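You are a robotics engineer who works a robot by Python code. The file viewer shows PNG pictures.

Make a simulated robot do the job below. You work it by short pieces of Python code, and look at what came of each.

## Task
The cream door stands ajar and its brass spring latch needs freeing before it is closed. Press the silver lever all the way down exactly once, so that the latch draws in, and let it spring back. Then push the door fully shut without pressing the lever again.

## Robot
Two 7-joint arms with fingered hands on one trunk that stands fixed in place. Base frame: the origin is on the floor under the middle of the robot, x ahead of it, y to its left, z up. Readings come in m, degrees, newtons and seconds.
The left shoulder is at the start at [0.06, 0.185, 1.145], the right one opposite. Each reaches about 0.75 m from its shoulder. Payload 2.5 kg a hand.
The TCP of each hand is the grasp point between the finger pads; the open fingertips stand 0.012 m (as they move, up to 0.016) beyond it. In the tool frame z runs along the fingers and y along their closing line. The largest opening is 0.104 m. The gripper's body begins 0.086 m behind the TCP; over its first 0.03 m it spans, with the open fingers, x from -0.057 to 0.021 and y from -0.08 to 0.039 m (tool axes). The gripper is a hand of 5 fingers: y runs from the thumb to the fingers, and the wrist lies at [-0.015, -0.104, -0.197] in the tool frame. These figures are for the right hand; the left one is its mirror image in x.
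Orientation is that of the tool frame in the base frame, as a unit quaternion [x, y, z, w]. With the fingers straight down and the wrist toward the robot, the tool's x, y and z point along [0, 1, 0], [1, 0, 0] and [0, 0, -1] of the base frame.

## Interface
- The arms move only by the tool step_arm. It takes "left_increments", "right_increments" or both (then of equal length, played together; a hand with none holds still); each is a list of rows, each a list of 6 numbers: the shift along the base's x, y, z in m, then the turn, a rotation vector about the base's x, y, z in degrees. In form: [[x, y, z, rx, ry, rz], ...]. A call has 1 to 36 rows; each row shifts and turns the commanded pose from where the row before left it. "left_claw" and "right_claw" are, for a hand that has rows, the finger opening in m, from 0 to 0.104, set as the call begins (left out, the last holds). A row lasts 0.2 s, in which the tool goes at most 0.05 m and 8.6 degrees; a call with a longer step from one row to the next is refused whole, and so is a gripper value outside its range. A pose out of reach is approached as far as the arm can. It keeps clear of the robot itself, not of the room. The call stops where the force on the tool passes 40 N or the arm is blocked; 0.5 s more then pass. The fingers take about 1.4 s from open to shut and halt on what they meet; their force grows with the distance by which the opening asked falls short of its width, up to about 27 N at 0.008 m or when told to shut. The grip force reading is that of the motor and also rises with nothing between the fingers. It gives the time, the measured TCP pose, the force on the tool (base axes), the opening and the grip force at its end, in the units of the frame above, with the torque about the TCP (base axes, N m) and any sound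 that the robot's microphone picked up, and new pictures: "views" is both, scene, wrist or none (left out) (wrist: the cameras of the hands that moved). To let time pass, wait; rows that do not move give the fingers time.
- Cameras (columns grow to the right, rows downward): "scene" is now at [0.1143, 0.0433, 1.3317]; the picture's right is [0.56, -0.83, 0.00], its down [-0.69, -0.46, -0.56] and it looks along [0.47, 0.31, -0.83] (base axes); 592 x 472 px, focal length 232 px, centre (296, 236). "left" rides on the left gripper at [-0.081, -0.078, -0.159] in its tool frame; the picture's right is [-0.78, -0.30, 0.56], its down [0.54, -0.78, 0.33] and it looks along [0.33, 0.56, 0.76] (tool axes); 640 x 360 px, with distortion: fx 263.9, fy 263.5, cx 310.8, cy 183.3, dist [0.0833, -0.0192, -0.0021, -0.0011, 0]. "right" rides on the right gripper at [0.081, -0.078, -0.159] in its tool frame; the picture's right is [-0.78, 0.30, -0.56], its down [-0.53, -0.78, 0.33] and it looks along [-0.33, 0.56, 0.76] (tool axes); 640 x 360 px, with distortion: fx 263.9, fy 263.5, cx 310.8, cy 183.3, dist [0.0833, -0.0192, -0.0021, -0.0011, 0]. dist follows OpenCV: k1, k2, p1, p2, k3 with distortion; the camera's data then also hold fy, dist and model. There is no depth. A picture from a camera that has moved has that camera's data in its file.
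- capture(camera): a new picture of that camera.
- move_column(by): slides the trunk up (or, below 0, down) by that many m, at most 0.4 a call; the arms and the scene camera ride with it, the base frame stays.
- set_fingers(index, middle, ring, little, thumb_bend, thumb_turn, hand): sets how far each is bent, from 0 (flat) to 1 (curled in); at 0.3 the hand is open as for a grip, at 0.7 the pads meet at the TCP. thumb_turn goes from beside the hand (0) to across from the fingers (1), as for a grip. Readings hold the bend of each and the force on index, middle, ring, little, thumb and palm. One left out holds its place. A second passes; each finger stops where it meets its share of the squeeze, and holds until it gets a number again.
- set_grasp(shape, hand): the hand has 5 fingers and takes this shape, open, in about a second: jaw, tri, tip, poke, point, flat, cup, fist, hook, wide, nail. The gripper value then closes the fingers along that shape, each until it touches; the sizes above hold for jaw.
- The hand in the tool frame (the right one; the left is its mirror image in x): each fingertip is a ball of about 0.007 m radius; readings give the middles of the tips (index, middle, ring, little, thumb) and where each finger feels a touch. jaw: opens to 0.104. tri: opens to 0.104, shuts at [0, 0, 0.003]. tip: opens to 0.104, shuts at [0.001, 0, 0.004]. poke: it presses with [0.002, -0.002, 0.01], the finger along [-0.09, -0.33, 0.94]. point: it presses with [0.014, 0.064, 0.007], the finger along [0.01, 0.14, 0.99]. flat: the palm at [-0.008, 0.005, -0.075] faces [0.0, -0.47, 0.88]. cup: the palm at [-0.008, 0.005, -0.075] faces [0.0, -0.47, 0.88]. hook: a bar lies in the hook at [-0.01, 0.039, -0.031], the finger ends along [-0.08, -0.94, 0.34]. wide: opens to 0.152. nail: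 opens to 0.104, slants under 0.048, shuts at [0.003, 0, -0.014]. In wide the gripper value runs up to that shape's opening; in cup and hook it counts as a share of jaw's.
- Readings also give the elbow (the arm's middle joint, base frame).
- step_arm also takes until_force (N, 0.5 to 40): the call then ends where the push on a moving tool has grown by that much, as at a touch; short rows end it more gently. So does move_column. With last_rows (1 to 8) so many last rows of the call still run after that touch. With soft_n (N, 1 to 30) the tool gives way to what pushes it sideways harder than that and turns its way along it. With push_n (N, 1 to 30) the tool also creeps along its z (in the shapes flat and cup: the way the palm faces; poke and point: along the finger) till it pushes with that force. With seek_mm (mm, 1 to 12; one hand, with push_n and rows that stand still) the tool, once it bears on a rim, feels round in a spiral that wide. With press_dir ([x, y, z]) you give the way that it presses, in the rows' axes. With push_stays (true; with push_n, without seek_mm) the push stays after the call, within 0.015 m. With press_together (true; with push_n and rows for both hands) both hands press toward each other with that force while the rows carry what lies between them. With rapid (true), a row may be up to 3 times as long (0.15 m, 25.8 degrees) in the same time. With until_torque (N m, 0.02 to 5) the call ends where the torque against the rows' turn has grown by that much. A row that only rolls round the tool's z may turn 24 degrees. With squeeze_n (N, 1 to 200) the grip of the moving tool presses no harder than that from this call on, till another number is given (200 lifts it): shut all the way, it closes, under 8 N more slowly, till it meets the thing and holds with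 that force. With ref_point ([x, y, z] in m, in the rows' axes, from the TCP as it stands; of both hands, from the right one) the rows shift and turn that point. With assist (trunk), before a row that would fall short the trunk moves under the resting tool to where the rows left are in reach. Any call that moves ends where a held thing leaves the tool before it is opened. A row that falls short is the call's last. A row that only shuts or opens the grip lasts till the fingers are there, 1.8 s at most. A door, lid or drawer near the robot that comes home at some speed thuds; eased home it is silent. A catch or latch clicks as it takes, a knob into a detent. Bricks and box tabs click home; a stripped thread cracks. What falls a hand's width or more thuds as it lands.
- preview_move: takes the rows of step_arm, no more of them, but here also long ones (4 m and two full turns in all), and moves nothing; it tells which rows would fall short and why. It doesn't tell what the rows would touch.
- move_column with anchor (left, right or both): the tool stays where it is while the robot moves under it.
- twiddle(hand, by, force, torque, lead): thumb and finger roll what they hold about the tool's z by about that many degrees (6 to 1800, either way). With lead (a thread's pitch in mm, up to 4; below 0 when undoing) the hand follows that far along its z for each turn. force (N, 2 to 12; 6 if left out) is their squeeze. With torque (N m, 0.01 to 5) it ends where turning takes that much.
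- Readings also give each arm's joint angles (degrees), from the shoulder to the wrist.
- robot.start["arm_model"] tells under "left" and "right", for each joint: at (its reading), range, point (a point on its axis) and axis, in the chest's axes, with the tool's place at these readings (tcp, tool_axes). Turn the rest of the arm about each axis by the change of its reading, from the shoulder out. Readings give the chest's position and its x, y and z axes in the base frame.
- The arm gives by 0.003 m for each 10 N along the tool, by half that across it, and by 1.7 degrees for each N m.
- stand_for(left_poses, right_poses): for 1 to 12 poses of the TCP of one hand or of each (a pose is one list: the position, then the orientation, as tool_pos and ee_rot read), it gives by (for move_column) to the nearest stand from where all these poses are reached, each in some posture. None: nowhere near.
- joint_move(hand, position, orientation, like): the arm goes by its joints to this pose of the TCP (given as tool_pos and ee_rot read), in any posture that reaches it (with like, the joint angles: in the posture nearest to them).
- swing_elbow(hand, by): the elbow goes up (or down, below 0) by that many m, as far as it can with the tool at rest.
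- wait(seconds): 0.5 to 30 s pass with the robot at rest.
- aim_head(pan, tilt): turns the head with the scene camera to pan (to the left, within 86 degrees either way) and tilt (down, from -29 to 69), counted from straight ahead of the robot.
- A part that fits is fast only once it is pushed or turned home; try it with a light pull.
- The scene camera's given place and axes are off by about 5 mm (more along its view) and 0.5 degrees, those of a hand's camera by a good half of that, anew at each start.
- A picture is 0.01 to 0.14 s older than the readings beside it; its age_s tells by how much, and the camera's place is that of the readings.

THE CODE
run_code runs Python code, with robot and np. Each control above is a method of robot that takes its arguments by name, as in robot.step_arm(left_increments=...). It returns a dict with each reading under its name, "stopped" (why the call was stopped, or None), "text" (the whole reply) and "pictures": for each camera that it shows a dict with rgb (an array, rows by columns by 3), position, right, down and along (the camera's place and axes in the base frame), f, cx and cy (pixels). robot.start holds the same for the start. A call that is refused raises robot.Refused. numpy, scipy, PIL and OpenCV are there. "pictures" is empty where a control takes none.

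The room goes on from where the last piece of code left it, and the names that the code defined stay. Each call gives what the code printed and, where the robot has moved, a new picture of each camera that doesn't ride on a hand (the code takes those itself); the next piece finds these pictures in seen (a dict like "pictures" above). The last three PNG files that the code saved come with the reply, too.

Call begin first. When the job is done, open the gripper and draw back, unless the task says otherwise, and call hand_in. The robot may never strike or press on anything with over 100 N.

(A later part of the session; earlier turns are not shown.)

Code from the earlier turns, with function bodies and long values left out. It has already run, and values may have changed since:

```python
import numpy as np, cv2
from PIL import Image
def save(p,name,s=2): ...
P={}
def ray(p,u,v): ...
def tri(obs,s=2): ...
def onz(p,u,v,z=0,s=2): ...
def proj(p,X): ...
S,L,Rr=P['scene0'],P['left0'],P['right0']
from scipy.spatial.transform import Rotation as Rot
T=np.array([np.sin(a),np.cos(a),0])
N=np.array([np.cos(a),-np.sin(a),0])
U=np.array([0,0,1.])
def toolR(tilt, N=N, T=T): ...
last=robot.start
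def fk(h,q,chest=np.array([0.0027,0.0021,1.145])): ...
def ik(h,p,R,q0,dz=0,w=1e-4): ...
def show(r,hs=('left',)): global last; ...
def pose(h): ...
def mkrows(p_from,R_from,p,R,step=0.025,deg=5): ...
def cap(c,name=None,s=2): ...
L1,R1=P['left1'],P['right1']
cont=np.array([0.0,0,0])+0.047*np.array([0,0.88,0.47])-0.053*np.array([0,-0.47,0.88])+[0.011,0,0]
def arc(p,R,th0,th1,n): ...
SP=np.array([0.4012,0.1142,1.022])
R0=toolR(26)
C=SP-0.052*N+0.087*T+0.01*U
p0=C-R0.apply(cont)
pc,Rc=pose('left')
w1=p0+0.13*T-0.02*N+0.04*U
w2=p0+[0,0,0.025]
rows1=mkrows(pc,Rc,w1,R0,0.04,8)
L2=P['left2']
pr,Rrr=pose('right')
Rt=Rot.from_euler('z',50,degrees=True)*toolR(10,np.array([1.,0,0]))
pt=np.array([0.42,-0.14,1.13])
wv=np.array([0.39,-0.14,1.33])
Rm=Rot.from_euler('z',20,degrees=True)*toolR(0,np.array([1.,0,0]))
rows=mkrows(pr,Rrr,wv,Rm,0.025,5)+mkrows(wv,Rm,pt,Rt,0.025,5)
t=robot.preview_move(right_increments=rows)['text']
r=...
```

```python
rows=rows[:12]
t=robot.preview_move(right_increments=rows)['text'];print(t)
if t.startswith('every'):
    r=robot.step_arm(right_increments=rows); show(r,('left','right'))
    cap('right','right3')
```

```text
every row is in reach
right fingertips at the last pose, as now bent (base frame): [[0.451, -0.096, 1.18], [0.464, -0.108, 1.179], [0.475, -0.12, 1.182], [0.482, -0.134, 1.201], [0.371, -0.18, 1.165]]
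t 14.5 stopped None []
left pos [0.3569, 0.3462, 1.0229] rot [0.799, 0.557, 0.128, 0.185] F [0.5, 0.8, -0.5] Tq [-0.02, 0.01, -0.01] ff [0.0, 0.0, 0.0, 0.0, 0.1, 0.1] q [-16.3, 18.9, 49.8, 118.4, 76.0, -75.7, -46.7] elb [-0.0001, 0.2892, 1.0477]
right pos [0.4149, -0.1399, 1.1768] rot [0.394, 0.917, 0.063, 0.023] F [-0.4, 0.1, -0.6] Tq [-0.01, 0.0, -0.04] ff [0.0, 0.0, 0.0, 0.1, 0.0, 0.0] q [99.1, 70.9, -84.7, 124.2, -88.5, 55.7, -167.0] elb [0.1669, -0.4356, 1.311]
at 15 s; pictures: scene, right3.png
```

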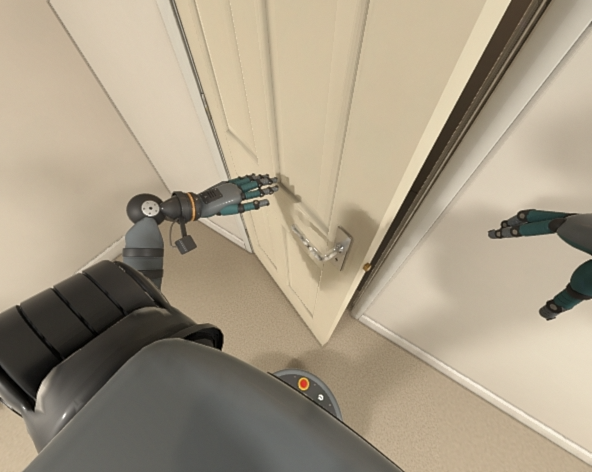

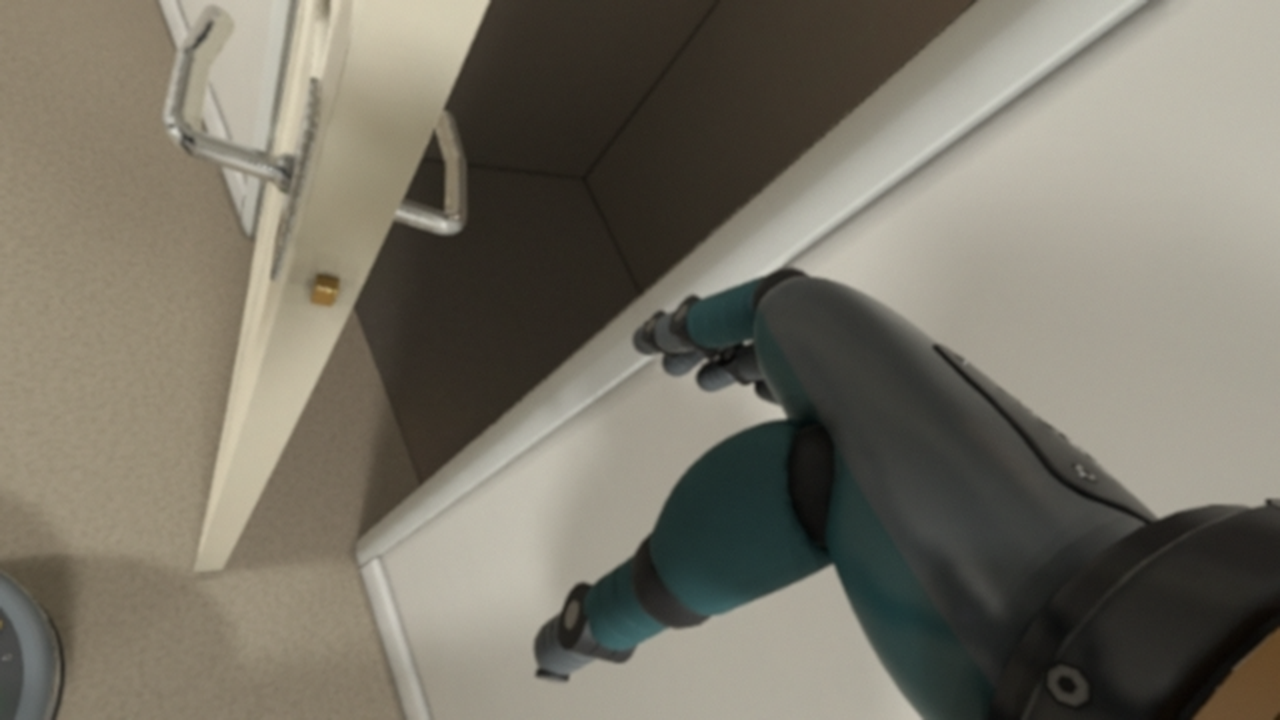

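```python
R3=P['right3']
tip=tri([(S,585,362),(L,945,391),(Rr,120,213),(L1,947,379),(R1,24,184),(L2,789,259),(R3,217,14)]);print(tip)
elb=tri([(S,657,432),(L,1222,350),(Rr,277,378),(L1,1138,346),(R1,153,313),(L2,1113,17),(R3,178,128)]);print(elb)
bas=tri([(S,705,410),(L,1178,262),(Rr,356,335),(L1,1111,288),(R1,232,287),(R3,288,173)]);print(bas)
for n,x in [('tip',tip[0]),('elb',elb[0]),('bas',bas[0])]: print(n,((x-SP)@np.c_[N,T,U]).round(4))
# look slightly up with right camera
pr,Rrr=pose('right')
rows=[list(map(float,np.r_[-0.008,0,0.006,np.array(R3['right'])*4]))]*3
t=robot.preview_move(right_increments=rows)['text'];print(t)
if t.startswith('every'):
    r=robot.step_arm(right_increments=rows); show(r,('right',))
pc,Rc=pose('left')
w2=p0+0.022*U-0.005*N
rows=mkrows(pc,Rc,w2,R0,0.012,4)
t=robot.preview_move(left_increments=rows)['text'];print(t)
if t.startswith('every'):
    r=robot.step_arm(left_increments=rows,until_force=4); show(r)
cap('left','left4');cap('right','right4');cap('scene','scene4')
```

```text
(array([0.3972, 0.2401, 1.0172]), [0.0011, 0.0022, 0.0017, 0.0029, 0.0024, 0.0023, 0.0014])
(array([0.3533, 0.1334, 1.0255]), [0.0035, 0.0008, 0.0013, 0.0024, 0.0015, 0.001, 0.001])
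(array([0.4015, 0.1139, 1.0214]), [0.0009, 0.0017, 0.0021, 0.0015, 0.0022, 0.0006])
tip [-0.0478  0.1165 -0.0048]
elb [-0.0516  0.0012  0.0035]
bas [ 0.0004 -0.0002 -0.0006]
right hand would fall short: row 2 (row 2: joint 7 at its end (1 is at the shoulder); short by 0.007 m and 3.0 degrees; another posture of the arm reaches the last pose; with assist the robot looks for a place from which the rows are in reach)
right fingertips at the last pose, as now bent (base frame): [[0.421, -0.093, 1.207], [0.435, -0.103, 1.206], [0.447, -0.115, 1.209], [0.455, -0.131, 1.226], [0.353, -0.183, 1.173]]
every row is in reach
left fingertips at the last pose, as now bent (base frame): [[0.395, 0.184, 1.063], [0.414, 0.202, 1.066], [0.413, 0.226, 1.068], [0.396, 0.254, 1.067], [0.342, 0.174, 1.069]]
t 20.8 stopped None []
left pos [0.3304, 0.2235, 1.0033] rot [0.801, 0.555, 0.128, 0.184] F [-0.5, 1.6, 0.8] Tq [0.01, 0.0, 0.01] ff [0.0, 0.0, 0.0, 0.1, 0.0, 0.1] q [-34.6, 10.1, 30.1, 138.8, 60.9, -56.1, -37.7] elb [-0.0762, 0.2409, 1.0648]
at 21 s; pictures: scene, left4.png, right4.png, scene4.png
```

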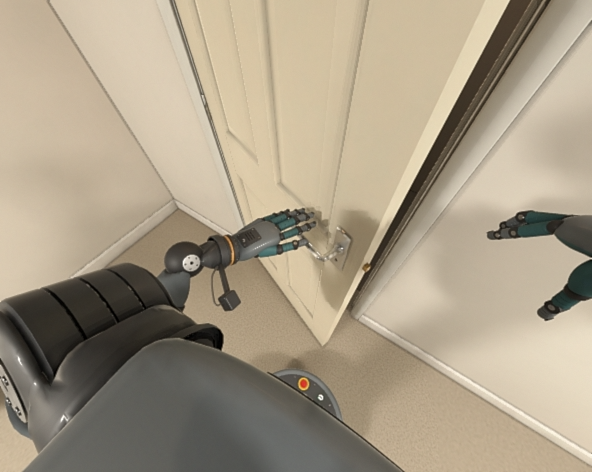

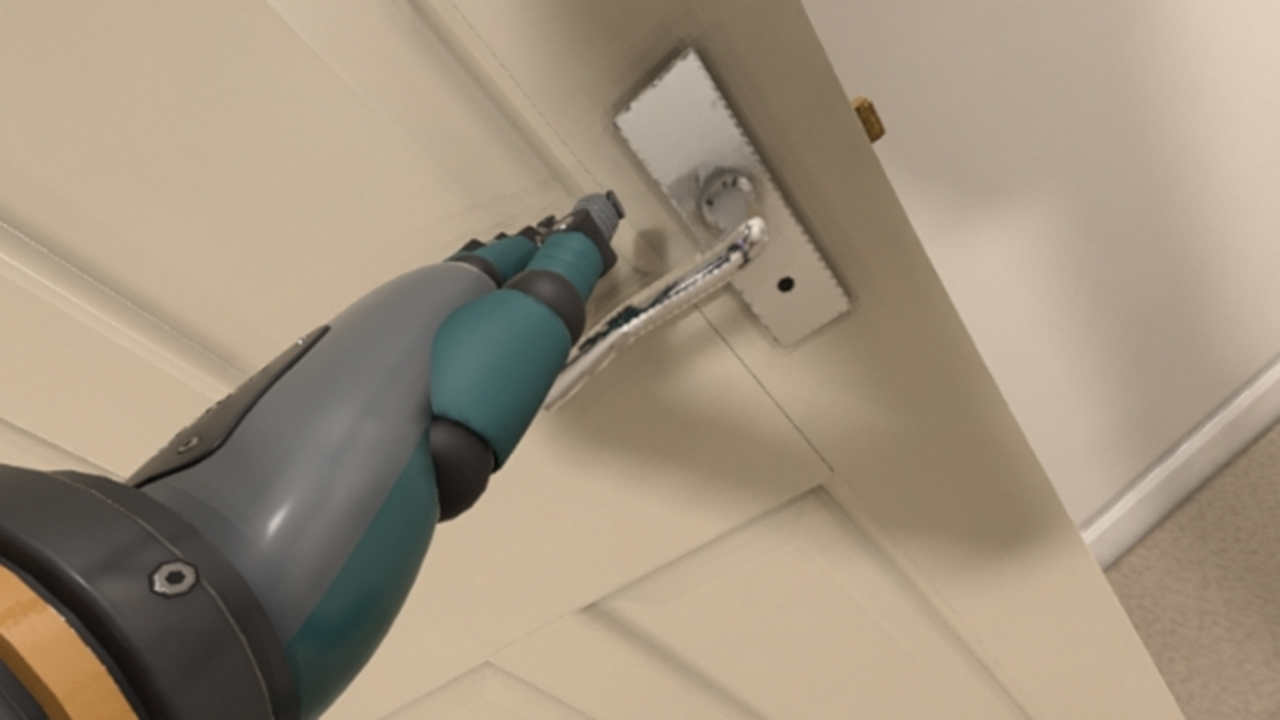

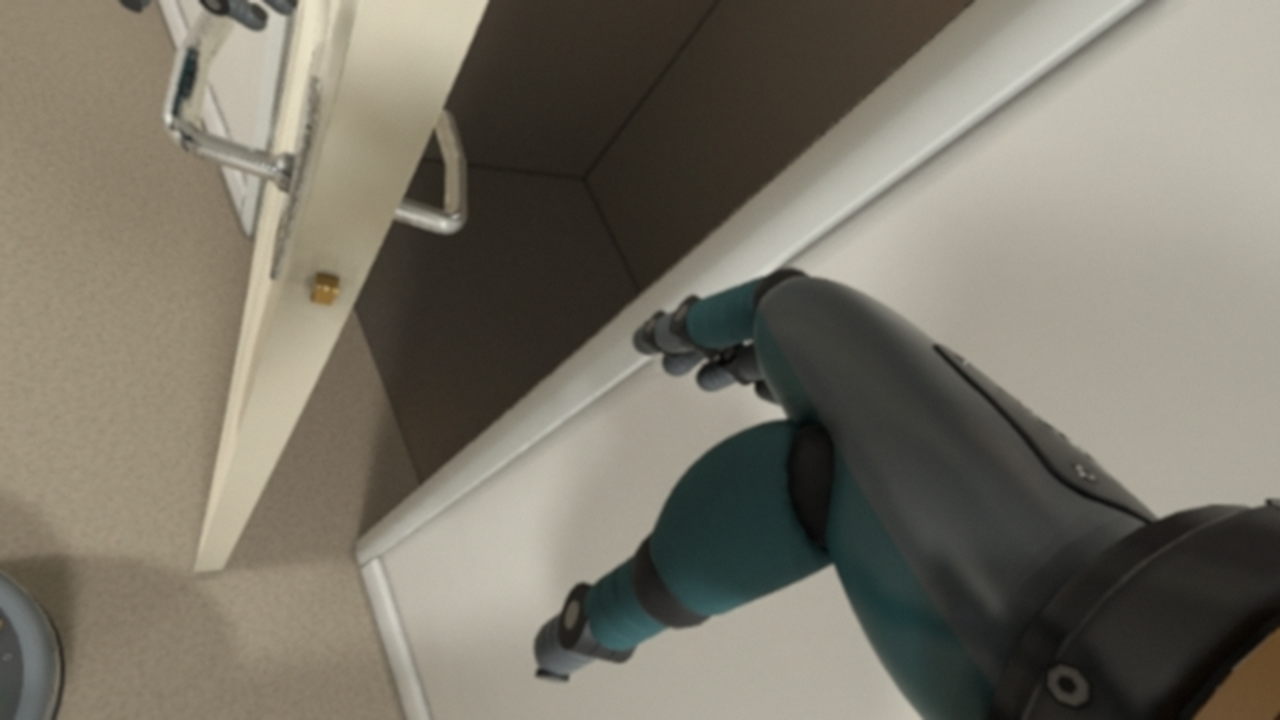

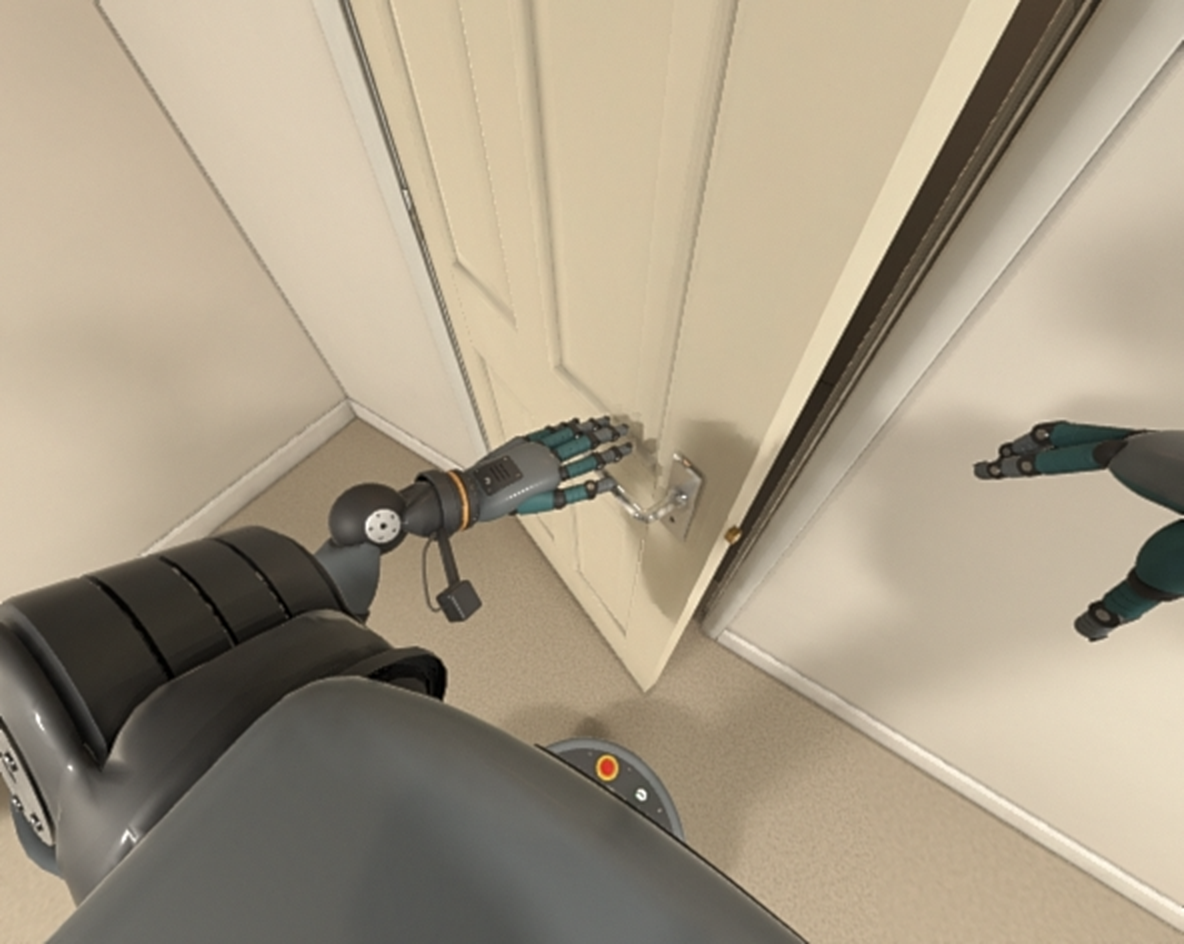

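```python
def tips(h='left'):
    p,R=pose(h); return ((p+R.apply(np.array(last[h+'_fingertips']))-SP)@np.c_[N,T,U]).round(4)
print(tips())
pc,Rc=pose('left')
pre=[list(map(float,np.r_[0.004*N-0.006*U,0,0,0]))]
print(robot.preview_move(left_increments=pre+[[0,0,-0.02,0,0,0]]+arc(pc+0.004*N-0.026*U,Rc,0,55,11))['text'])
r=robot.step_arm(left_increments=pre,until_force=3); show(r); print(tips())
for i in range(9):
    r=robot.step_arm(left_increments=[[0,0,-0.003,0,0,0]]+[[0]*6]*3)
    last=r
    print(i,r['stopped'],r['left_tool_pos'],r['left_contact_force'],r['left_finger forces'],r['left_bend'])
    if r['left_contact_force'][2]>1.6 or sum(r['left_finger forces'])>1.5: break
print(r['text']);print(tips())
cap('left','left5');cap('right','right5')
```

```text
[[-0.0288  0.0662  0.0427]
 [-0.0176  0.0891  0.0449]
 [-0.0264  0.1104  0.0455]
 [-0.0543  0.1322  0.0418]
 [-0.0746  0.0365  0.0479]]
every row is in reach
left fingertips at the last pose, as now bent (base frame): [[0.394, 0.17, 0.978], [0.41, 0.18, 0.96], [0.406, 0.196, 0.943], [0.384, 0.213, 0.923], [0.347, 0.175, 1.003]]
t 21.5 stopped None []
left pos [0.332, 0.2216, 0.9966] rot [0.801, 0.555, 0.128, 0.184] F [0.4, -0.5, 0.5] Tq [0.0, -0.02, 0.02] ff [0.0, 0.1, 0.0, 0.0, 0.1, 0.0] q [-35.2, 11.6, 27.9, 137.6, 60.0, -53.2, -37.1] elb [-0.0763, 0.2475, 1.0716]
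[[-0.0266  0.0649  0.036 ]
 [-0.0155  0.0879  0.0382]
 [-0.0242  0.1091  0.0388]
 [-0.0511  0.1316  0.0353]
 [-0.0725  0.0353  0.0412]]
0 None [0.3318, 0.2217, 0.9936] [-0.5, 1.0, 0.3] [0.1, 0.1, 0.0, 0.0, 0.0, 0.1] [0.0, 0.0, 0.0, 0.02, 0.7, 0.0]
1 None [0.332, 0.2231, 0.9908] [0.4, 0.0, 0.3] [0.0, 0.0, 0.0, 0.0, 0.0, 0.1] [0.0, 0.0, 0.0, 0.02, 0.7, 0.0]
2 None [0.3325, 0.2218, 0.9874] [0.5, -0.1, 0.3] [0.0, 0.0, 0.1, 0.0, 0.0, 0.1] [0.0, 0.0, 0.0, 0.02, 0.7, 0.0]
3 None [0.3327, 0.2212, 0.9851] [0.5, -0.1, -0.2] [0.0, 0.0, 0.0, 0.0, 0.0, 0.1] [0.0, 0.0, 0.0, 0.01, 0.7, 0.0]
4 None [0.3325, 0.2211, 0.9816] [0.0, 0.2, 0.1] [0.1, 0.0, 0.1, 0.1, 0.0, 0.0] [0.0, 0.0, 0.0, 0.03, 0.7, 0.0]
5 None [0.3331, 0.221, 0.9785] [0.3, 0.3, -0.7] [0.0, 0.0, 0.0, 0.0, 0.1, 0.0] [0.0, 0.0, 0.0, 0.02, 0.7, 0.0]
6 None [0.3303, 0.2217, 0.9766] [-0.2, 0.1, 0.0] [0.1, 0.0, 0.0, 0.0, 0.1, 0.0] [0.0, 0.0, 0.0, 0.02, 0.7, 0.0]
7 None [0.3332, 0.2228, 0.9734] [-0.3, 0.3, -0.1] [0.0, 0.0, 0.1, 0.1, 0.0, 0.0] [0.0, 0.0, 0.0, 0.06, 0.7, 0.0]
8 None [0.3321, 0.2208, 0.9686] [-0.1, 0.8, -0.5] [0.0, 0.1, 0.0, 0.0, 0.1, 0.1] [0.0, 0.0, 0.0, 0.02, 0.7, 0.0]
time_s: 30.3
left_tool_pos: [0.3321, 0.2208, 0.9686]
left_ee_rot: [0.801, 0.555, 0.128, 0.184]
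left_contact_force: [-0.1, 0.8, -0.5]
left_mean force: [0.09, -0.28, -0.07]
left_torque: [0.03, -0.02, -0.01]
left_grip_width: 0.0
left_grasp_force: 0.1
left_shape: flat
left_bend: [0.0, 0.0, 0.0, 0.02, 0.7, 0.0]
left_finger forces: [0.0, 0.1, 0.0, 0.0, 0.1, 0.1]
left_fingertips: [[-0.012, 0.0956, -0.0245], [0.0117, 0.106, -0.0192], [0.0329, 0.0984, -0.0236], [0.0535, 0.0724, -0.0325], [-0.041, 0.0561, -0.0468]]
left_joint angles: [-36.9, 12.5, 24.7, 132.6, 61.4, -47.1, -41.6]
left_elbow: [-0.0828, 0.2533, 1.0732]
right_tool_pos: [0.4125, -0.1409, 1.1755]
right_ee_rot: [0.394, 0.916, 0.064, 0.023]
right_contact_force: [0.1, -0.3, -0.1]
right_mean force: [0.35, 0.19, -0.06]
right_torque: [-0.02, 0.01, -0.02]
right_grip_width: 0.1034
right_grasp_force: 0.0
right_shape: jaw
right_bend: [0.3, 0.3, 0.3, 0.3, 0.3, 0.97]
right_finger forces: [0.0, 0.0, 0.1, 0.0, 0.0, 0.1]
right_fingertips: [[0.0062, 0.0579, 0.0026], [-0.0106, 0.0582, 0.0041], [-0.0283, 0.0588, -0.0004], [-0.0428, 0.057, -0.0189], [-0.0001, -0.0587, 0.0022]]
right_joint angles: [98.8, 71.0, -84.9, 124.3, -88.9, 55.3, -167.0]
right_elbow: [0.1655, -0.4331, 1.3134]
left joints allow a turn about the tool's z of: [270.0, -20.0]
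trunk travel left (down, up): [-0.849, 0.001]
chest position: [0.0025, -0.0006, 1.2944]
chest axes: [[1.0, 0.0, -0.0018], [0.0, 1.0, 0.0004], [0.0018, -0.0004, 1.0]]
head pan, tilt: [33.9, 55.6]
[[-0.0268  0.0635  0.0104]
 [-0.0151  0.0872  0.0102]
 [-0.0238  0.1084  0.0108]
 [-0.0511  0.1291  0.0075]
 [-0.0721  0.0346  0.0132]]
at 30 s; pictures: scene, left5.png, right5.png
```

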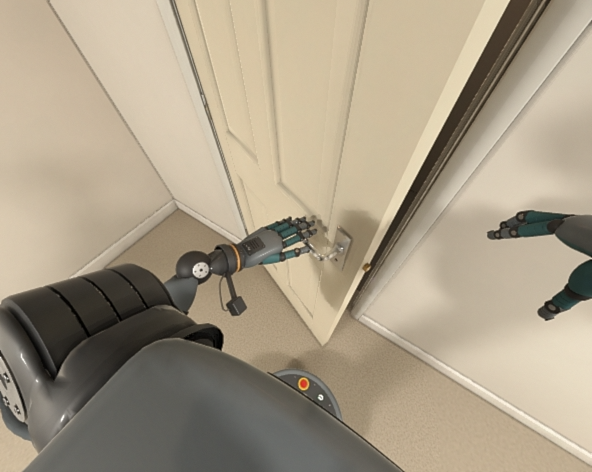

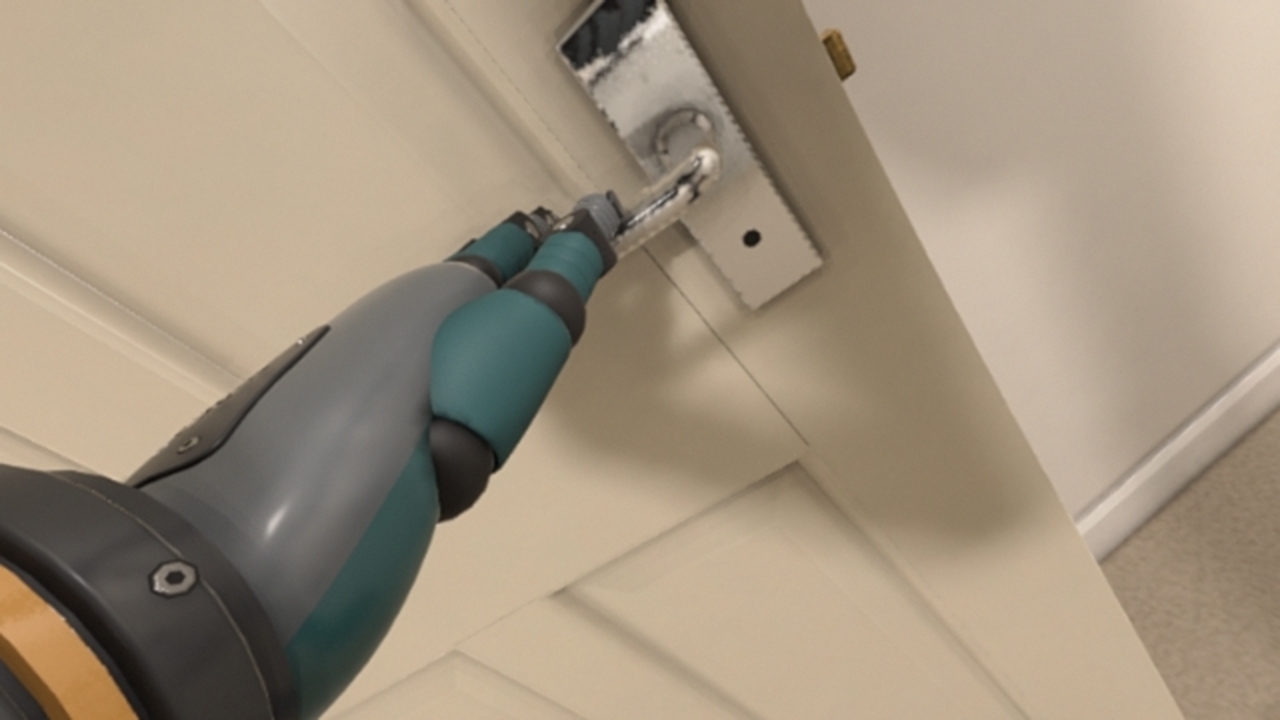

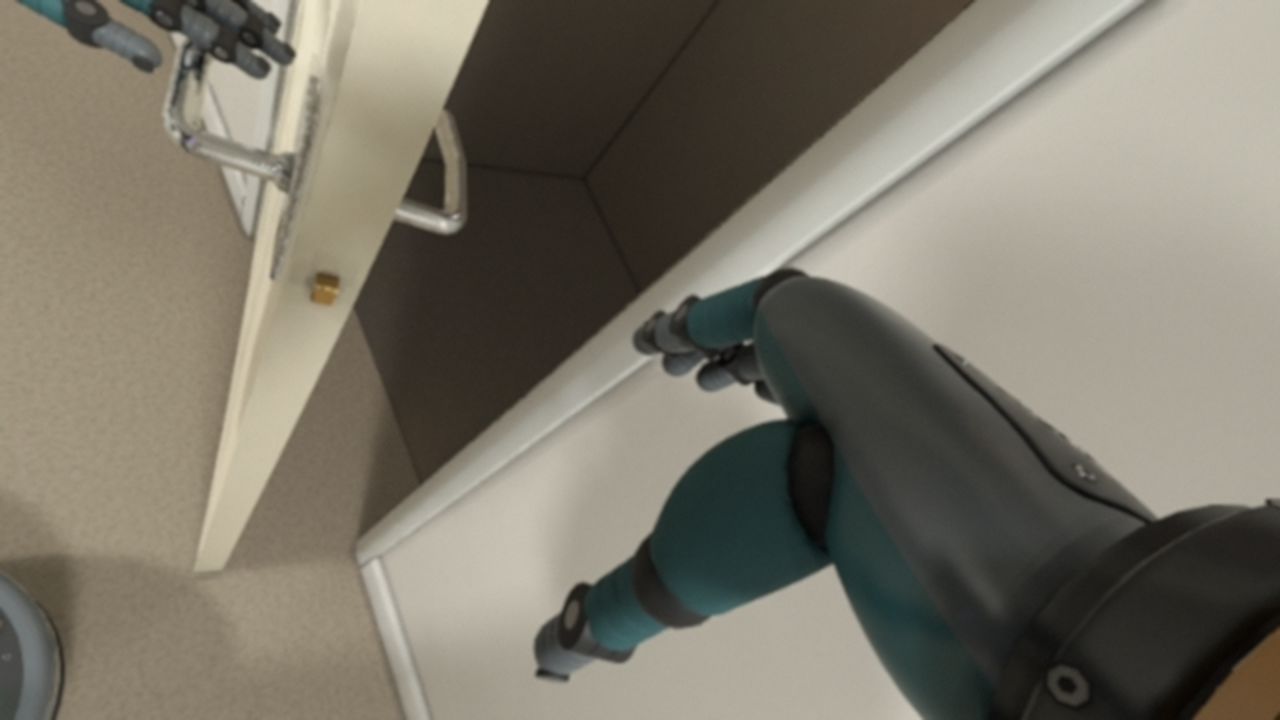

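```python
def F(r,h='left'): return np.array(r.get(h+'_mean force',r[h+'_contact_force']))
for i in range(6):
    r=robot.step_arm(left_increments=[[0,0,-0.002,0,0,0]]+[[0]*6]*3)
    last=r
    print(i,r['stopped'],r['left_tool_pos'],F(r),r['left_finger forces'],r['left_bend'])
    if F(r)[2]>1.2 or sum(r['left_finger forces'])>1.2: break
print(r['text']);print(tips())
def view(name):
    l=cap('left');rr=cap('right');P[name+'L']=l;P[name+'R']=rr
    a=Image.fromarray(l['rgb'][0:240,200:520]).resize((800,600),Image.LANCZOS)
    b=Image.fromarray(rr['rgb'][0:200,20:286]).resize((800,600),Image.LANCZOS)
    im=Image.new('RGB',(1600,600));im.paste(a,(0,0));im.paste(b,(800,0));im.save(name+'.png')
view('v6')
```

```text
0 None [0.3324, 0.2222, 0.9679] [-0.03  0.11  0.13] [0.0, 0.0, 0.0, 0.1, 0.1, 0.1] [0.0, 0.0, 0.0, 0.02, 0.7, 0.0]
1 None [0.3335, 0.2211, 0.9655] [0.08 0.49 0.19] [0.3, 0.0, 0.1, 0.0, 0.0, 0.1] [0.0, 0.0, 0.0, 0.02, 0.7, 0.0]
2 None [0.3333, 0.2202, 0.9646] [-0.43  0.19  1.58] [1.4, 0.1, 0.1, 0.0, 0.0, 0.0] [0.0, 0.0, 0.0, 0.03, 0.7, 0.0]
time_s: 33.0
left_tool_pos: [0.3333, 0.2202, 0.9646]
left_ee_rot: [0.801, 0.555, 0.127, 0.185]
left_contact_force: [0.5, 0.5, 0.4]
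left_mean force: [-0.43, 0.19, 1.58]
left_torque: [-0.1, 0.0, 0.04]
left_grip_width: 0.0959
left_grasp_force: 0.1
left_shape: flat
left_bend: [0.0, 0.0, 0.0, 0.03, 0.7, 0.0]
left_finger forces: [1.4, 0.1, 0.1, 0.0, 0.0, 0.0]
left_fingertips: [[-0.0113, 0.0968, -0.0249], [0.0117, 0.106, -0.0192], [0.0329, 0.0984, -0.0236], [0.0542, 0.0732, -0.0323], [-0.041, 0.0561, -0.0468]]
left_touch: [[-0.0126, 0.074, -0.039], -, -, -, -]
left_joint angles: [-37.0, 12.3, 23.9, 131.5, 61.7, -46.1, -42.8]
left_elbow: [-0.083, 0.2493, 1.0721]
right_tool_pos: [0.4125, -0.141, 1.1754]
right_ee_rot: [0.394, 0.916, 0.064, 0.023]
right_contact_force: [-0.4, 0.2, -0.7]
right_mean force: [-0.37, 0.39, 0.23]
right_torque: [-0.02, 0.0, -0.01]
right_grip_width: 0.1034
right_grasp_force: 0.0
right_shape: jaw
right_bend: [0.3, 0.3, 0.3, 0.3, 0.3, 0.97]
right_finger forces: [0.0, 0.1, 0.0, 0.0, 0.1, 0.0]
right_fingertips: [[0.0062, 0.0579, 0.0026], [-0.0106, 0.0582, 0.0041], [-0.0283, 0.0588, -0.0004], [-0.0428, 0.057, -0.0189], [-0.0001, -0.0587, 0.0022]]
right_joint angles: [98.8, 71.0, -84.9, 124.2, -88.9, 55.3, -167.0]
right_elbow: [0.1655, -0.4331, 1.3134]
left joints allow a turn about the tool's z of: [270.0, -20.0]
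trunk travel left (down, up): [-0.849, 0.001]
chest position: [0.0024, -0.0006, 1.2944]
chest axes: [[1.0, 0.0, -0.0017], [0.0, 1.0, 0.0004], [0.0017, -0.0004, 1.0]]
head pan, tilt: [33.9, 55.6]
[[-0.0246  0.0642  0.0073]
 [-0.0138  0.0872  0.0062]
 [-0.0225  0.1084  0.0068]
 [-0.0489  0.1297  0.0036]
 [-0.0708  0.0346  0.0093]]
at 33 s; pictures: scene, v6.png
```

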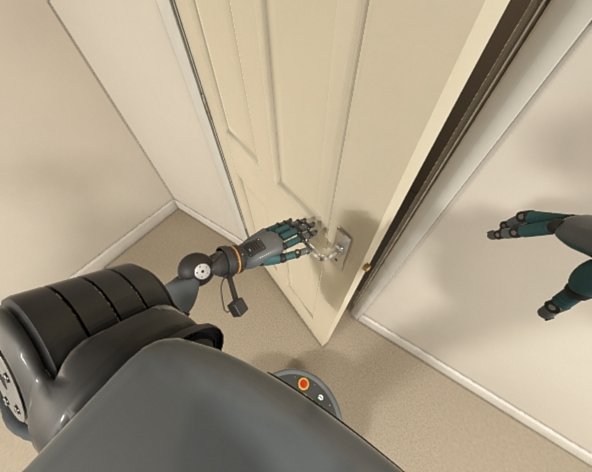

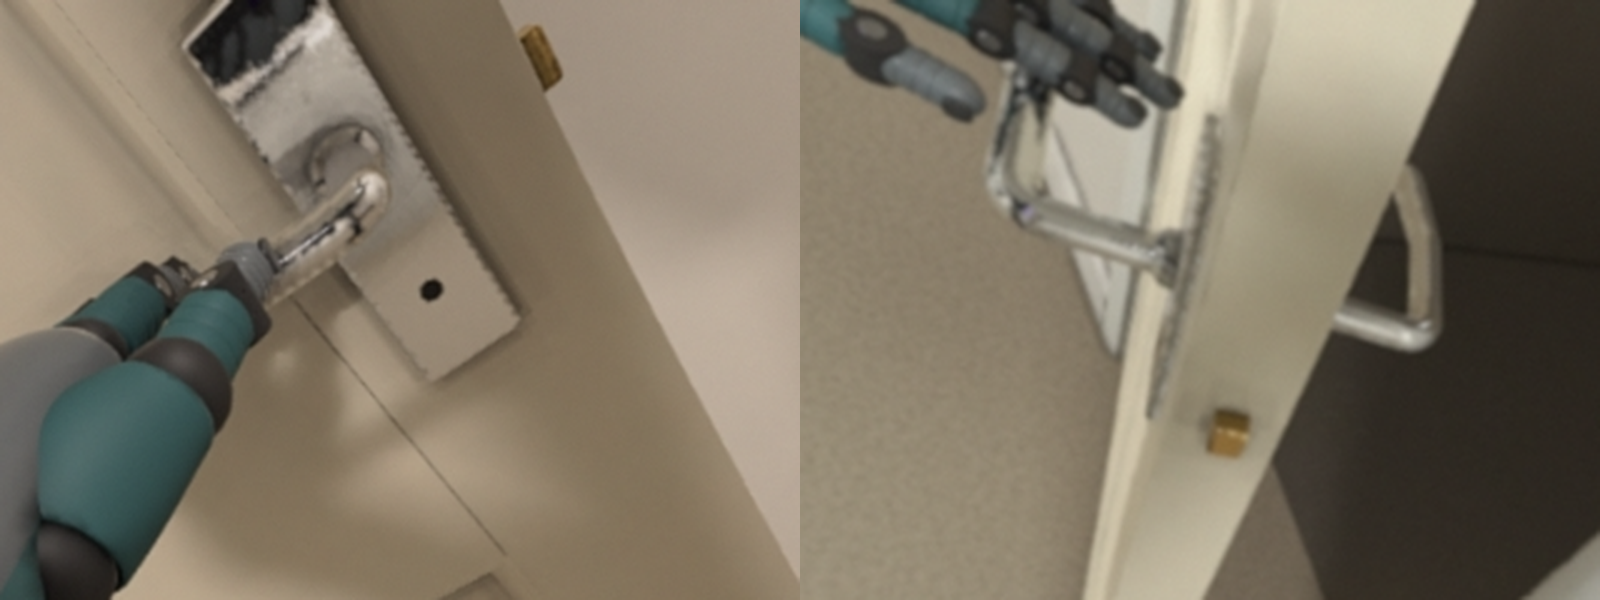

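```python
pcmd,Rcmd=pose('left'); pcmd=np.array([0.3330,0.2210,0.9642]); TH=0.0
LOG=[]
def turn(d,n=1):
    global pcmd,Rcmd,TH,last
    rows=arc(pcmd,Rcmd,0,d,n)
    r=robot.step_arm(left_increments=rows+[[0]*6]*3); last=r
    Q=Rot.from_rotvec(-N*np.radians(d)); pcmd=SP+Q.apply(pcmd-SP); Rcmd=Q*Rcmd; TH+=d
    f=F(r); p,R=pose('left')
    M=np.array(r['left_torque'])+np.cross(p-SP,f)
    LOG.append((TH,f,M@N))
    print(round(TH,1),r['stopped'],'F(N,T,U)',(f@np.c_[N,T,U]).round(1),'|F|',np.linalg.norm(f).round(1),'M',(M@N).round(2),r['left_finger forces'],r['left_bend'][:4],'err',((p-pcmd)*1000).round(1),[l for l in r['text'].split('\n') if 'sound' in l or 'heard' in l])
    return r
for i in range(6):
    r=turn(2.5)
    if r['stopped'] or np.linalg.norm(F(r))>18: break
print(r.get('left_touch'));print(tips())
view('v7')
```

```text
2.5 None F(N,T,U) [ 0.7 -0.7  2.3] |F| 2.5 M 0.08 [2.5, 0.0, 0.0, 0.0, 0.1, 0.0] [0.0, 0.0, 0.0, 0.02] err [-0.5  0.6  0.5] []
5.0 None F(N,T,U) [0.7 0.6 2.6] |F| 2.8 M 0.18 [3.3, 0.0, 0.0, 0.0, 0.1, 0.0] [0.0, 0.0, 0.0, 0.02] err [-0.2  1.1  0.7] []
7.5 None F(N,T,U) [-0.4  0.8  2.2] |F| 2.4 M 0.17 [1.5, 0.1, 0.1, 0.1, 0.0, 0.1] [0.0, 0.0, 0.0, 0.03] err [-0.7  1.6 -0.7] []
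10.0 None F(N,T,U) [0.1 0.3 2.1] |F| 2.1 M 0.07 [3.0, 0.0, 0.0, 0.0, 0.1, 0.0] [0.0, 0.0, 0.0, 0.02] err [-0.5  0.8  0.8] []
12.5 None F(N,T,U) [0.2 1.2 3. ] |F| 3.3 M 0.17 [3.5, 0.1, 0.1, 0.1, 0.0, 0.0] [0.0, 0.0, 0.0, 0.03] err [0.4 0.4 2. ] []
15.0 None F(N,T,U) [0.6 1.1 2.7] |F| 3.0 M 0.18 [2.5, 0.0, 0.0, 0.0, 0.1, 0.0] [0.0, 0.0, 0.0, 0.03] err [-1.   1.4  0. ] []
[[-0.0123, 0.0714, -0.0388], None, None, None, None]
[[-0.0275  0.0648 -0.0105]
 [-0.0163  0.0871 -0.0162]
 [-0.0273  0.1085 -0.0212]
 [-0.0518  0.1281 -0.0293]
 [-0.0733  0.0368 -0.0004]]
at 41 s; pictures: scene, v7.png
```

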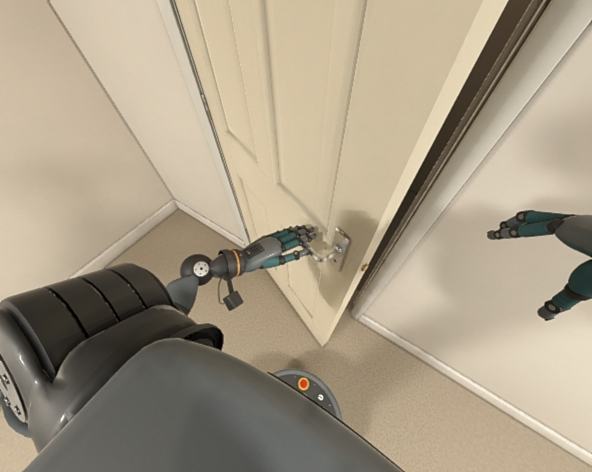

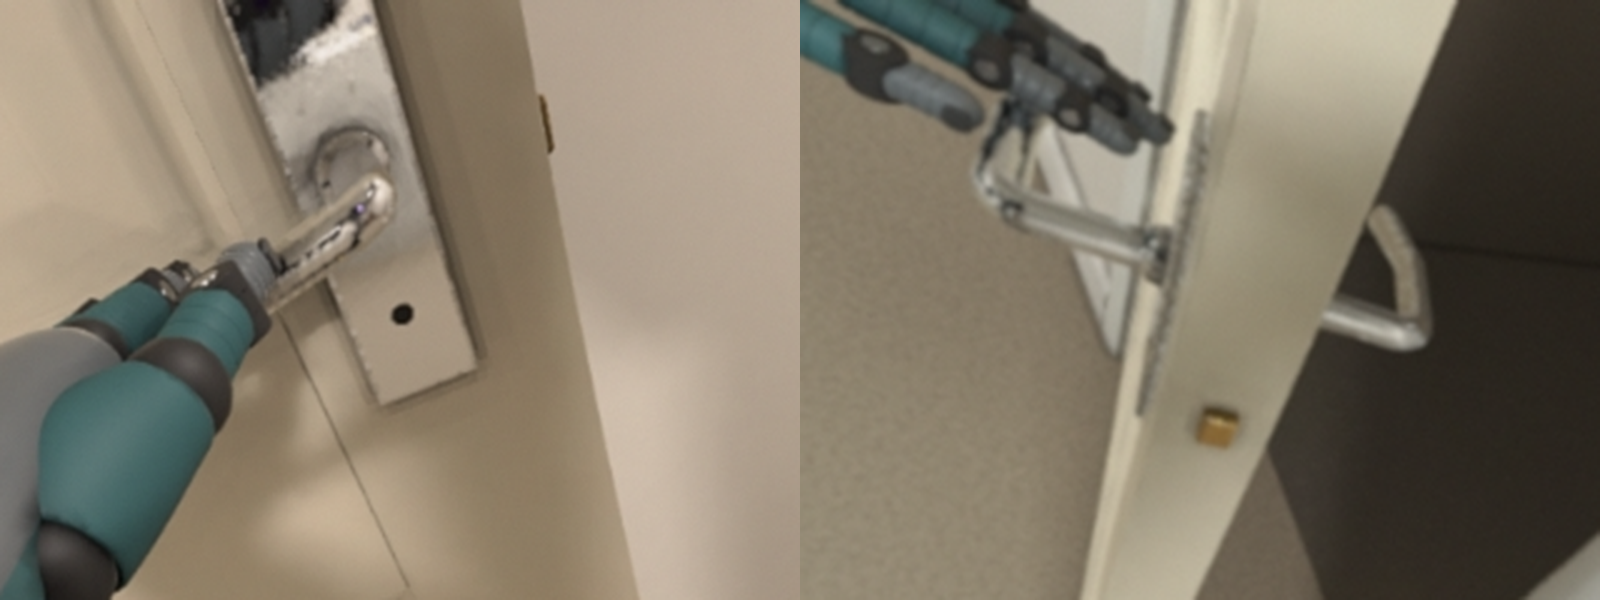

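```python
for i in range(6):
    r=turn(2.5)
    if r['stopped'] or np.linalg.norm(F(r))>9: break
print(r.get('left_touch'));print(tips())
view('v8')
```

```text
17.5 None F(N,T,U) [0.3 1.7 3.4] |F| 3.8 M 0.23 [3.8, 0.0, 0.0, 0.0, 0.0, 0.0] [0.0, 0.0, 0.0, 0.02] err [-0.3  0.6  1.3] []
20.0 None F(N,T,U) [0.3 1.8 3.6] |F| 4.1 M 0.28 [3.9, 0.1, 0.0, 0.0, 0.0, 0.0] [0.0, 0.0, 0.0, 0.02] err [-0.4  1.2  1. ] []
22.5 None F(N,T,U) [0.2 2.  3.9] |F| 4.4 M 0.33 [4.0, 0.0, 0.0, 0.0, 0.0, 0.0] [0.0, 0.0, 0.0, 0.02] err [-0.6  1.2  1.5] []
25.0 None F(N,T,U) [-0.   1.5  3.8] |F| 4.1 M 0.27 [4.2, 0.1, 0.1, 0.0, 0.0, 0.0] [0.0, 0.0, 0.0, 0.04] err [0.6 1.5 0.7] []
27.5 None F(N,T,U) [0.6 2.2 3.6] |F| 4.3 M 0.26 [4.1, 0.0, 0.0, 0.0, 0.0, 0.1] [0.0, 0.0, 0.0, 0.03] err [-0.1  1.5  1. ] []
30.0 None F(N,T,U) [0.6 2.1 3.9] |F| 4.4 M 0.28 [4.7, 0.0, 0.0, 0.0, 0.1, 0.1] [0.0, 0.0, 0.0, 0.02] err [-0.6  2.5  2.5] []
[[-0.0118, 0.0716, -0.0413], None, None, None, None]
[[-0.0276  0.0601 -0.0239]
 [-0.0164  0.0816 -0.0357]
 [-0.0275  0.1008 -0.0462]
 [-0.0517  0.1176 -0.0596]
 [-0.0733  0.0371 -0.0072]]
at 47 s; pictures: scene, v8.png
```

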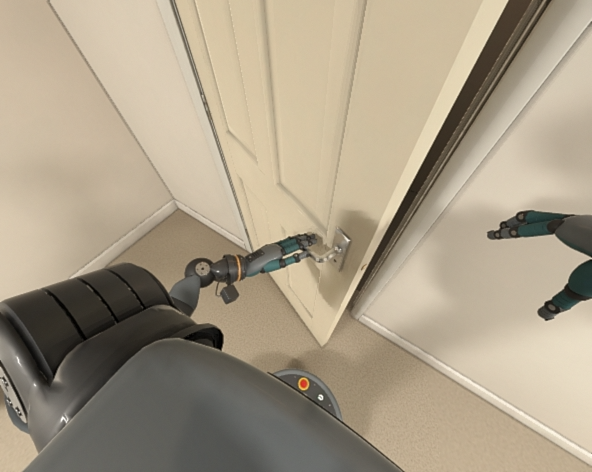

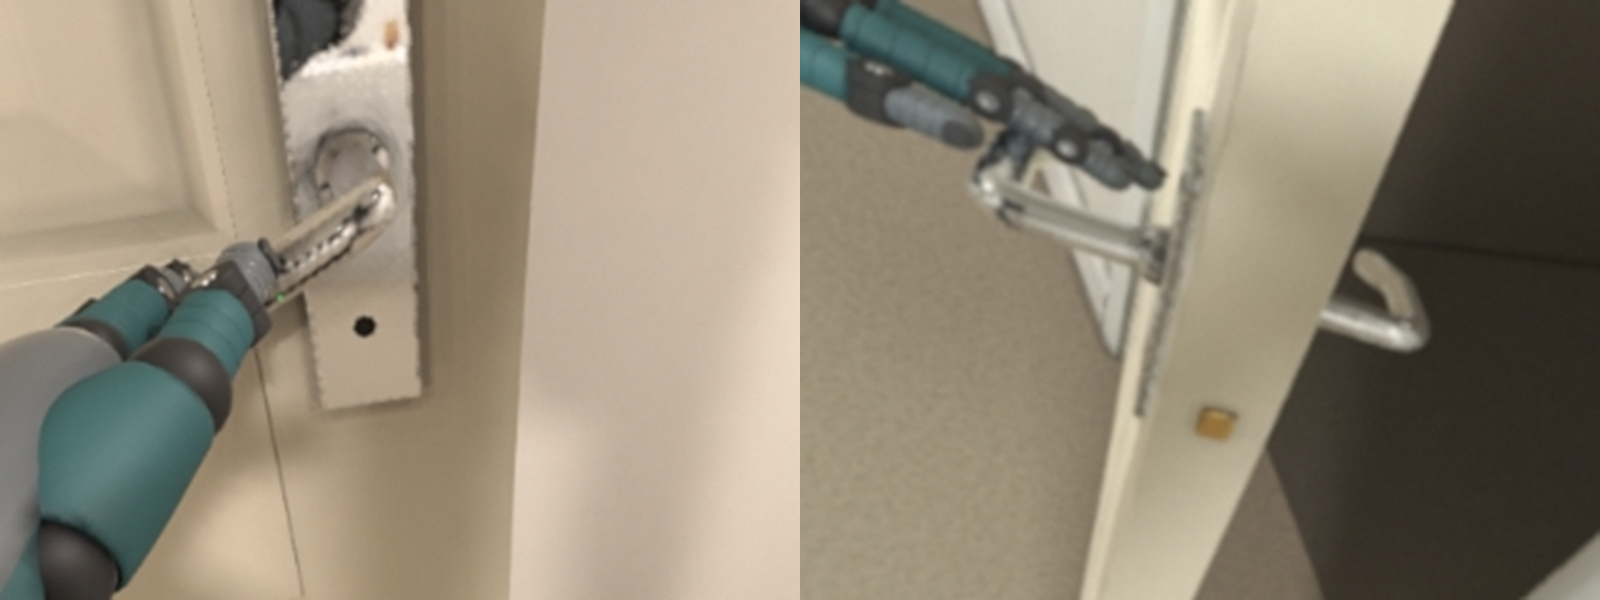

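```python
for i in range(7):
    r=turn(2.0)
    if r['stopped'] or np.linalg.norm(F(r))>10: break
print(r.get('left_touch'));print(tips())
view('v9')
```

```text
32.0 None F(N,T,U) [-0.1  2.5  4. ] |F| 4.7 M 0.28 [4.9, 0.0, 0.0, 0.0, 0.0, 0.0] [0.0, 0.0, 0.0, 0.06] err [0.2 2.2 1.4] []
34.0 None F(N,T,U) [0.  3.  3.9] |F| 4.9 M 0.32 [4.9, 0.1, 0.0, 0.0, 0.0, 0.0] [0.01, 0.0, 0.0, 0.03] err [ 0.9 -0.3  2.3] []
36.0 None F(N,T,U) [0.5 3.1 3.7] |F| 4.9 M 0.36 [4.3, 0.0, 0.0, 0.0, 0.0, 0.0] [0.01, 0.0, 0.0, 0.02] err [-0.   1.6  1. ] []
38.0 None F(N,T,U) [0.7 3.4 4.1] |F| 5.3 M 0.33 [5.3, 0.1, 0.1, 0.0, 0.0, 0.1] [0.0, 0.0, 0.0, 0.05] err [-1.   2.5  1.8] []
40.0 None F(N,T,U) [0.9 3.5 4. ] |F| 5.4 M 0.37 [5.6, 0.0, 0.0, 0.0, 0.0, 0.0] [0.0, 0.0, 0.0, 0.03] err [-0.   2.6  1.3] []
42.0 None F(N,T,U) [0.9 3.9 4.2] |F| 5.8 M 0.37 [5.7, 0.1, 0.0, 0.0, 0.0, 0.0] [0.0, 0.0, 0.0, 0.03] err [ 0.5  1.9 -0.2] []
44.0 None F(N,T,U) [0.6 4.1 4.6] |F| 6.2 M 0.46 [5.6, 0.1, 0.0, 0.0, 0.0, 0.0] [0.01, 0.0, 0.0, 0.02] err [1.5 3.4 0.7] []
[[-0.0122, 0.0723, -0.0423], None, None, None, None]
[[-0.0265  0.054  -0.0384]
 [-0.0149  0.0713 -0.0548]
 [-0.0259  0.0875 -0.0696]
 [-0.0492  0.1006 -0.0856]
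 [-0.0721  0.0349 -0.0169]]
at 55 s; pictures: scene, v9.png
```

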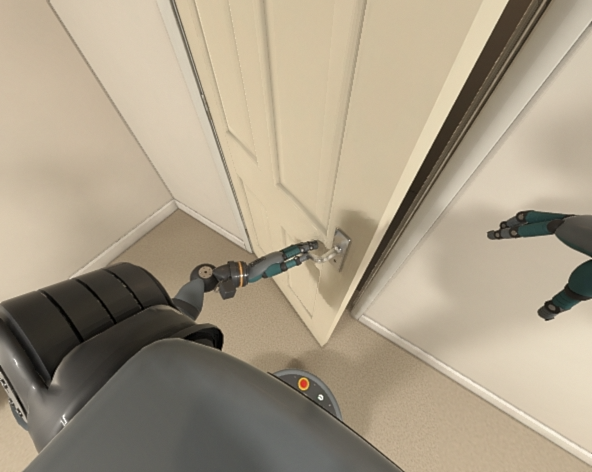

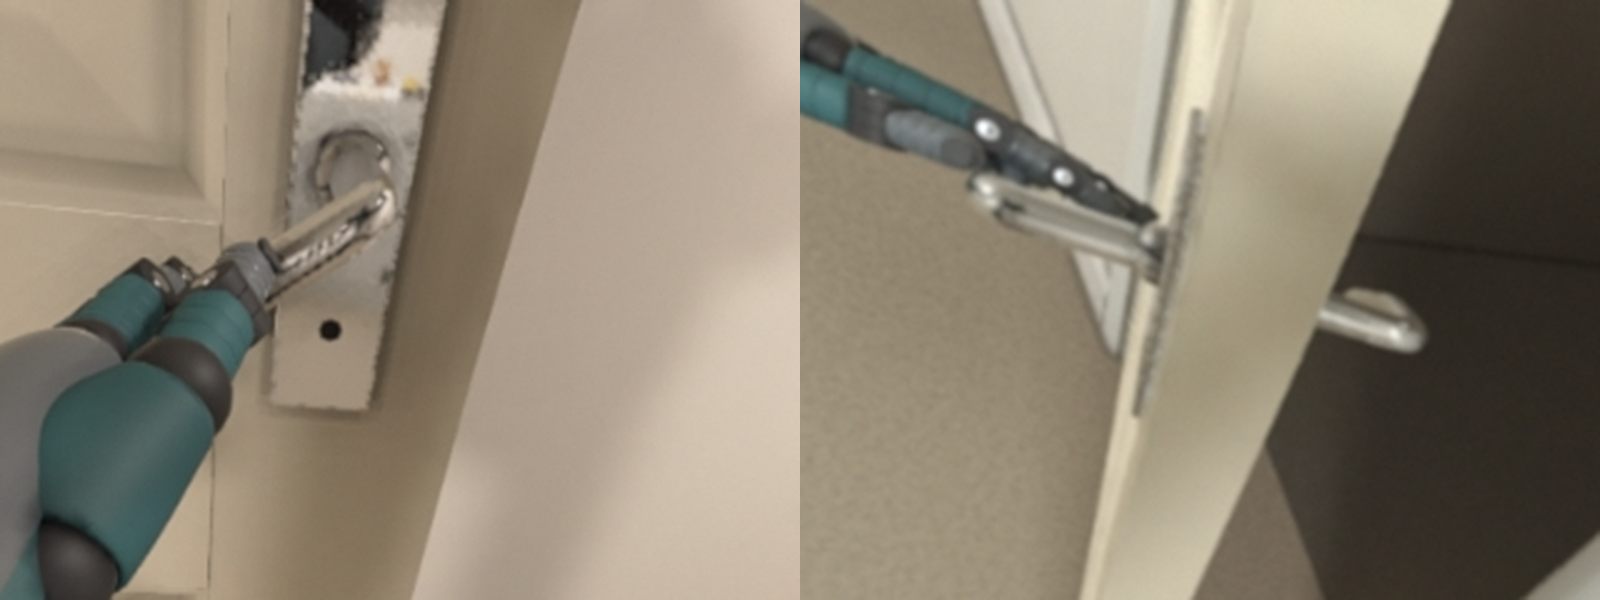

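```python
print(robot.preview_move(left_increments=arc(pcmd,Rcmd,0,20,10))['text'])
for i in range(7):
    r=turn(2.0)
    if r['stopped'] or np.linalg.norm(F(r))>12: break
print(r.get('left_touch'));print(tips())
view('v10')
```

```text
every row is in reach
left fingertips at the last pose, as now bent (base frame): [[0.387, 0.154, 0.967], [0.402, 0.16, 0.946], [0.396, 0.173, 0.927], [0.376, 0.189, 0.907], [0.342, 0.162, 0.993]]
46.0 None F(N,T,U) [0.6 5.8 7.1] |F| 9.2 M 0.63 [7.2, 0.1, 1.0, 0.0, 0.1, 0.1] [0.02, 0.0, 0.0, 0.03] err [1.9 3.9 3.9] []
48.0 None F(N,T,U) [0.6 8.1 9.6] |F| 12.6 M 1.04 [8.8, 0.0, 4.2, 0.0, 0.1, 0.0] [0.0, 0.0, 0.0, 0.02] err [2.2 6.7 4.2] []
[[-0.0121, 0.0716, -0.0413], None, [0.0317, 0.0738, -0.0388], None, None]
[[-0.0273  0.0555 -0.037 ]
 [-0.0163  0.0713 -0.0551]
 [-0.0251  0.0869 -0.0704]
 [-0.0509  0.0988 -0.0891]
 [-0.0735  0.037  -0.0153]]
at 58 s; pictures: scene, v10.png
```

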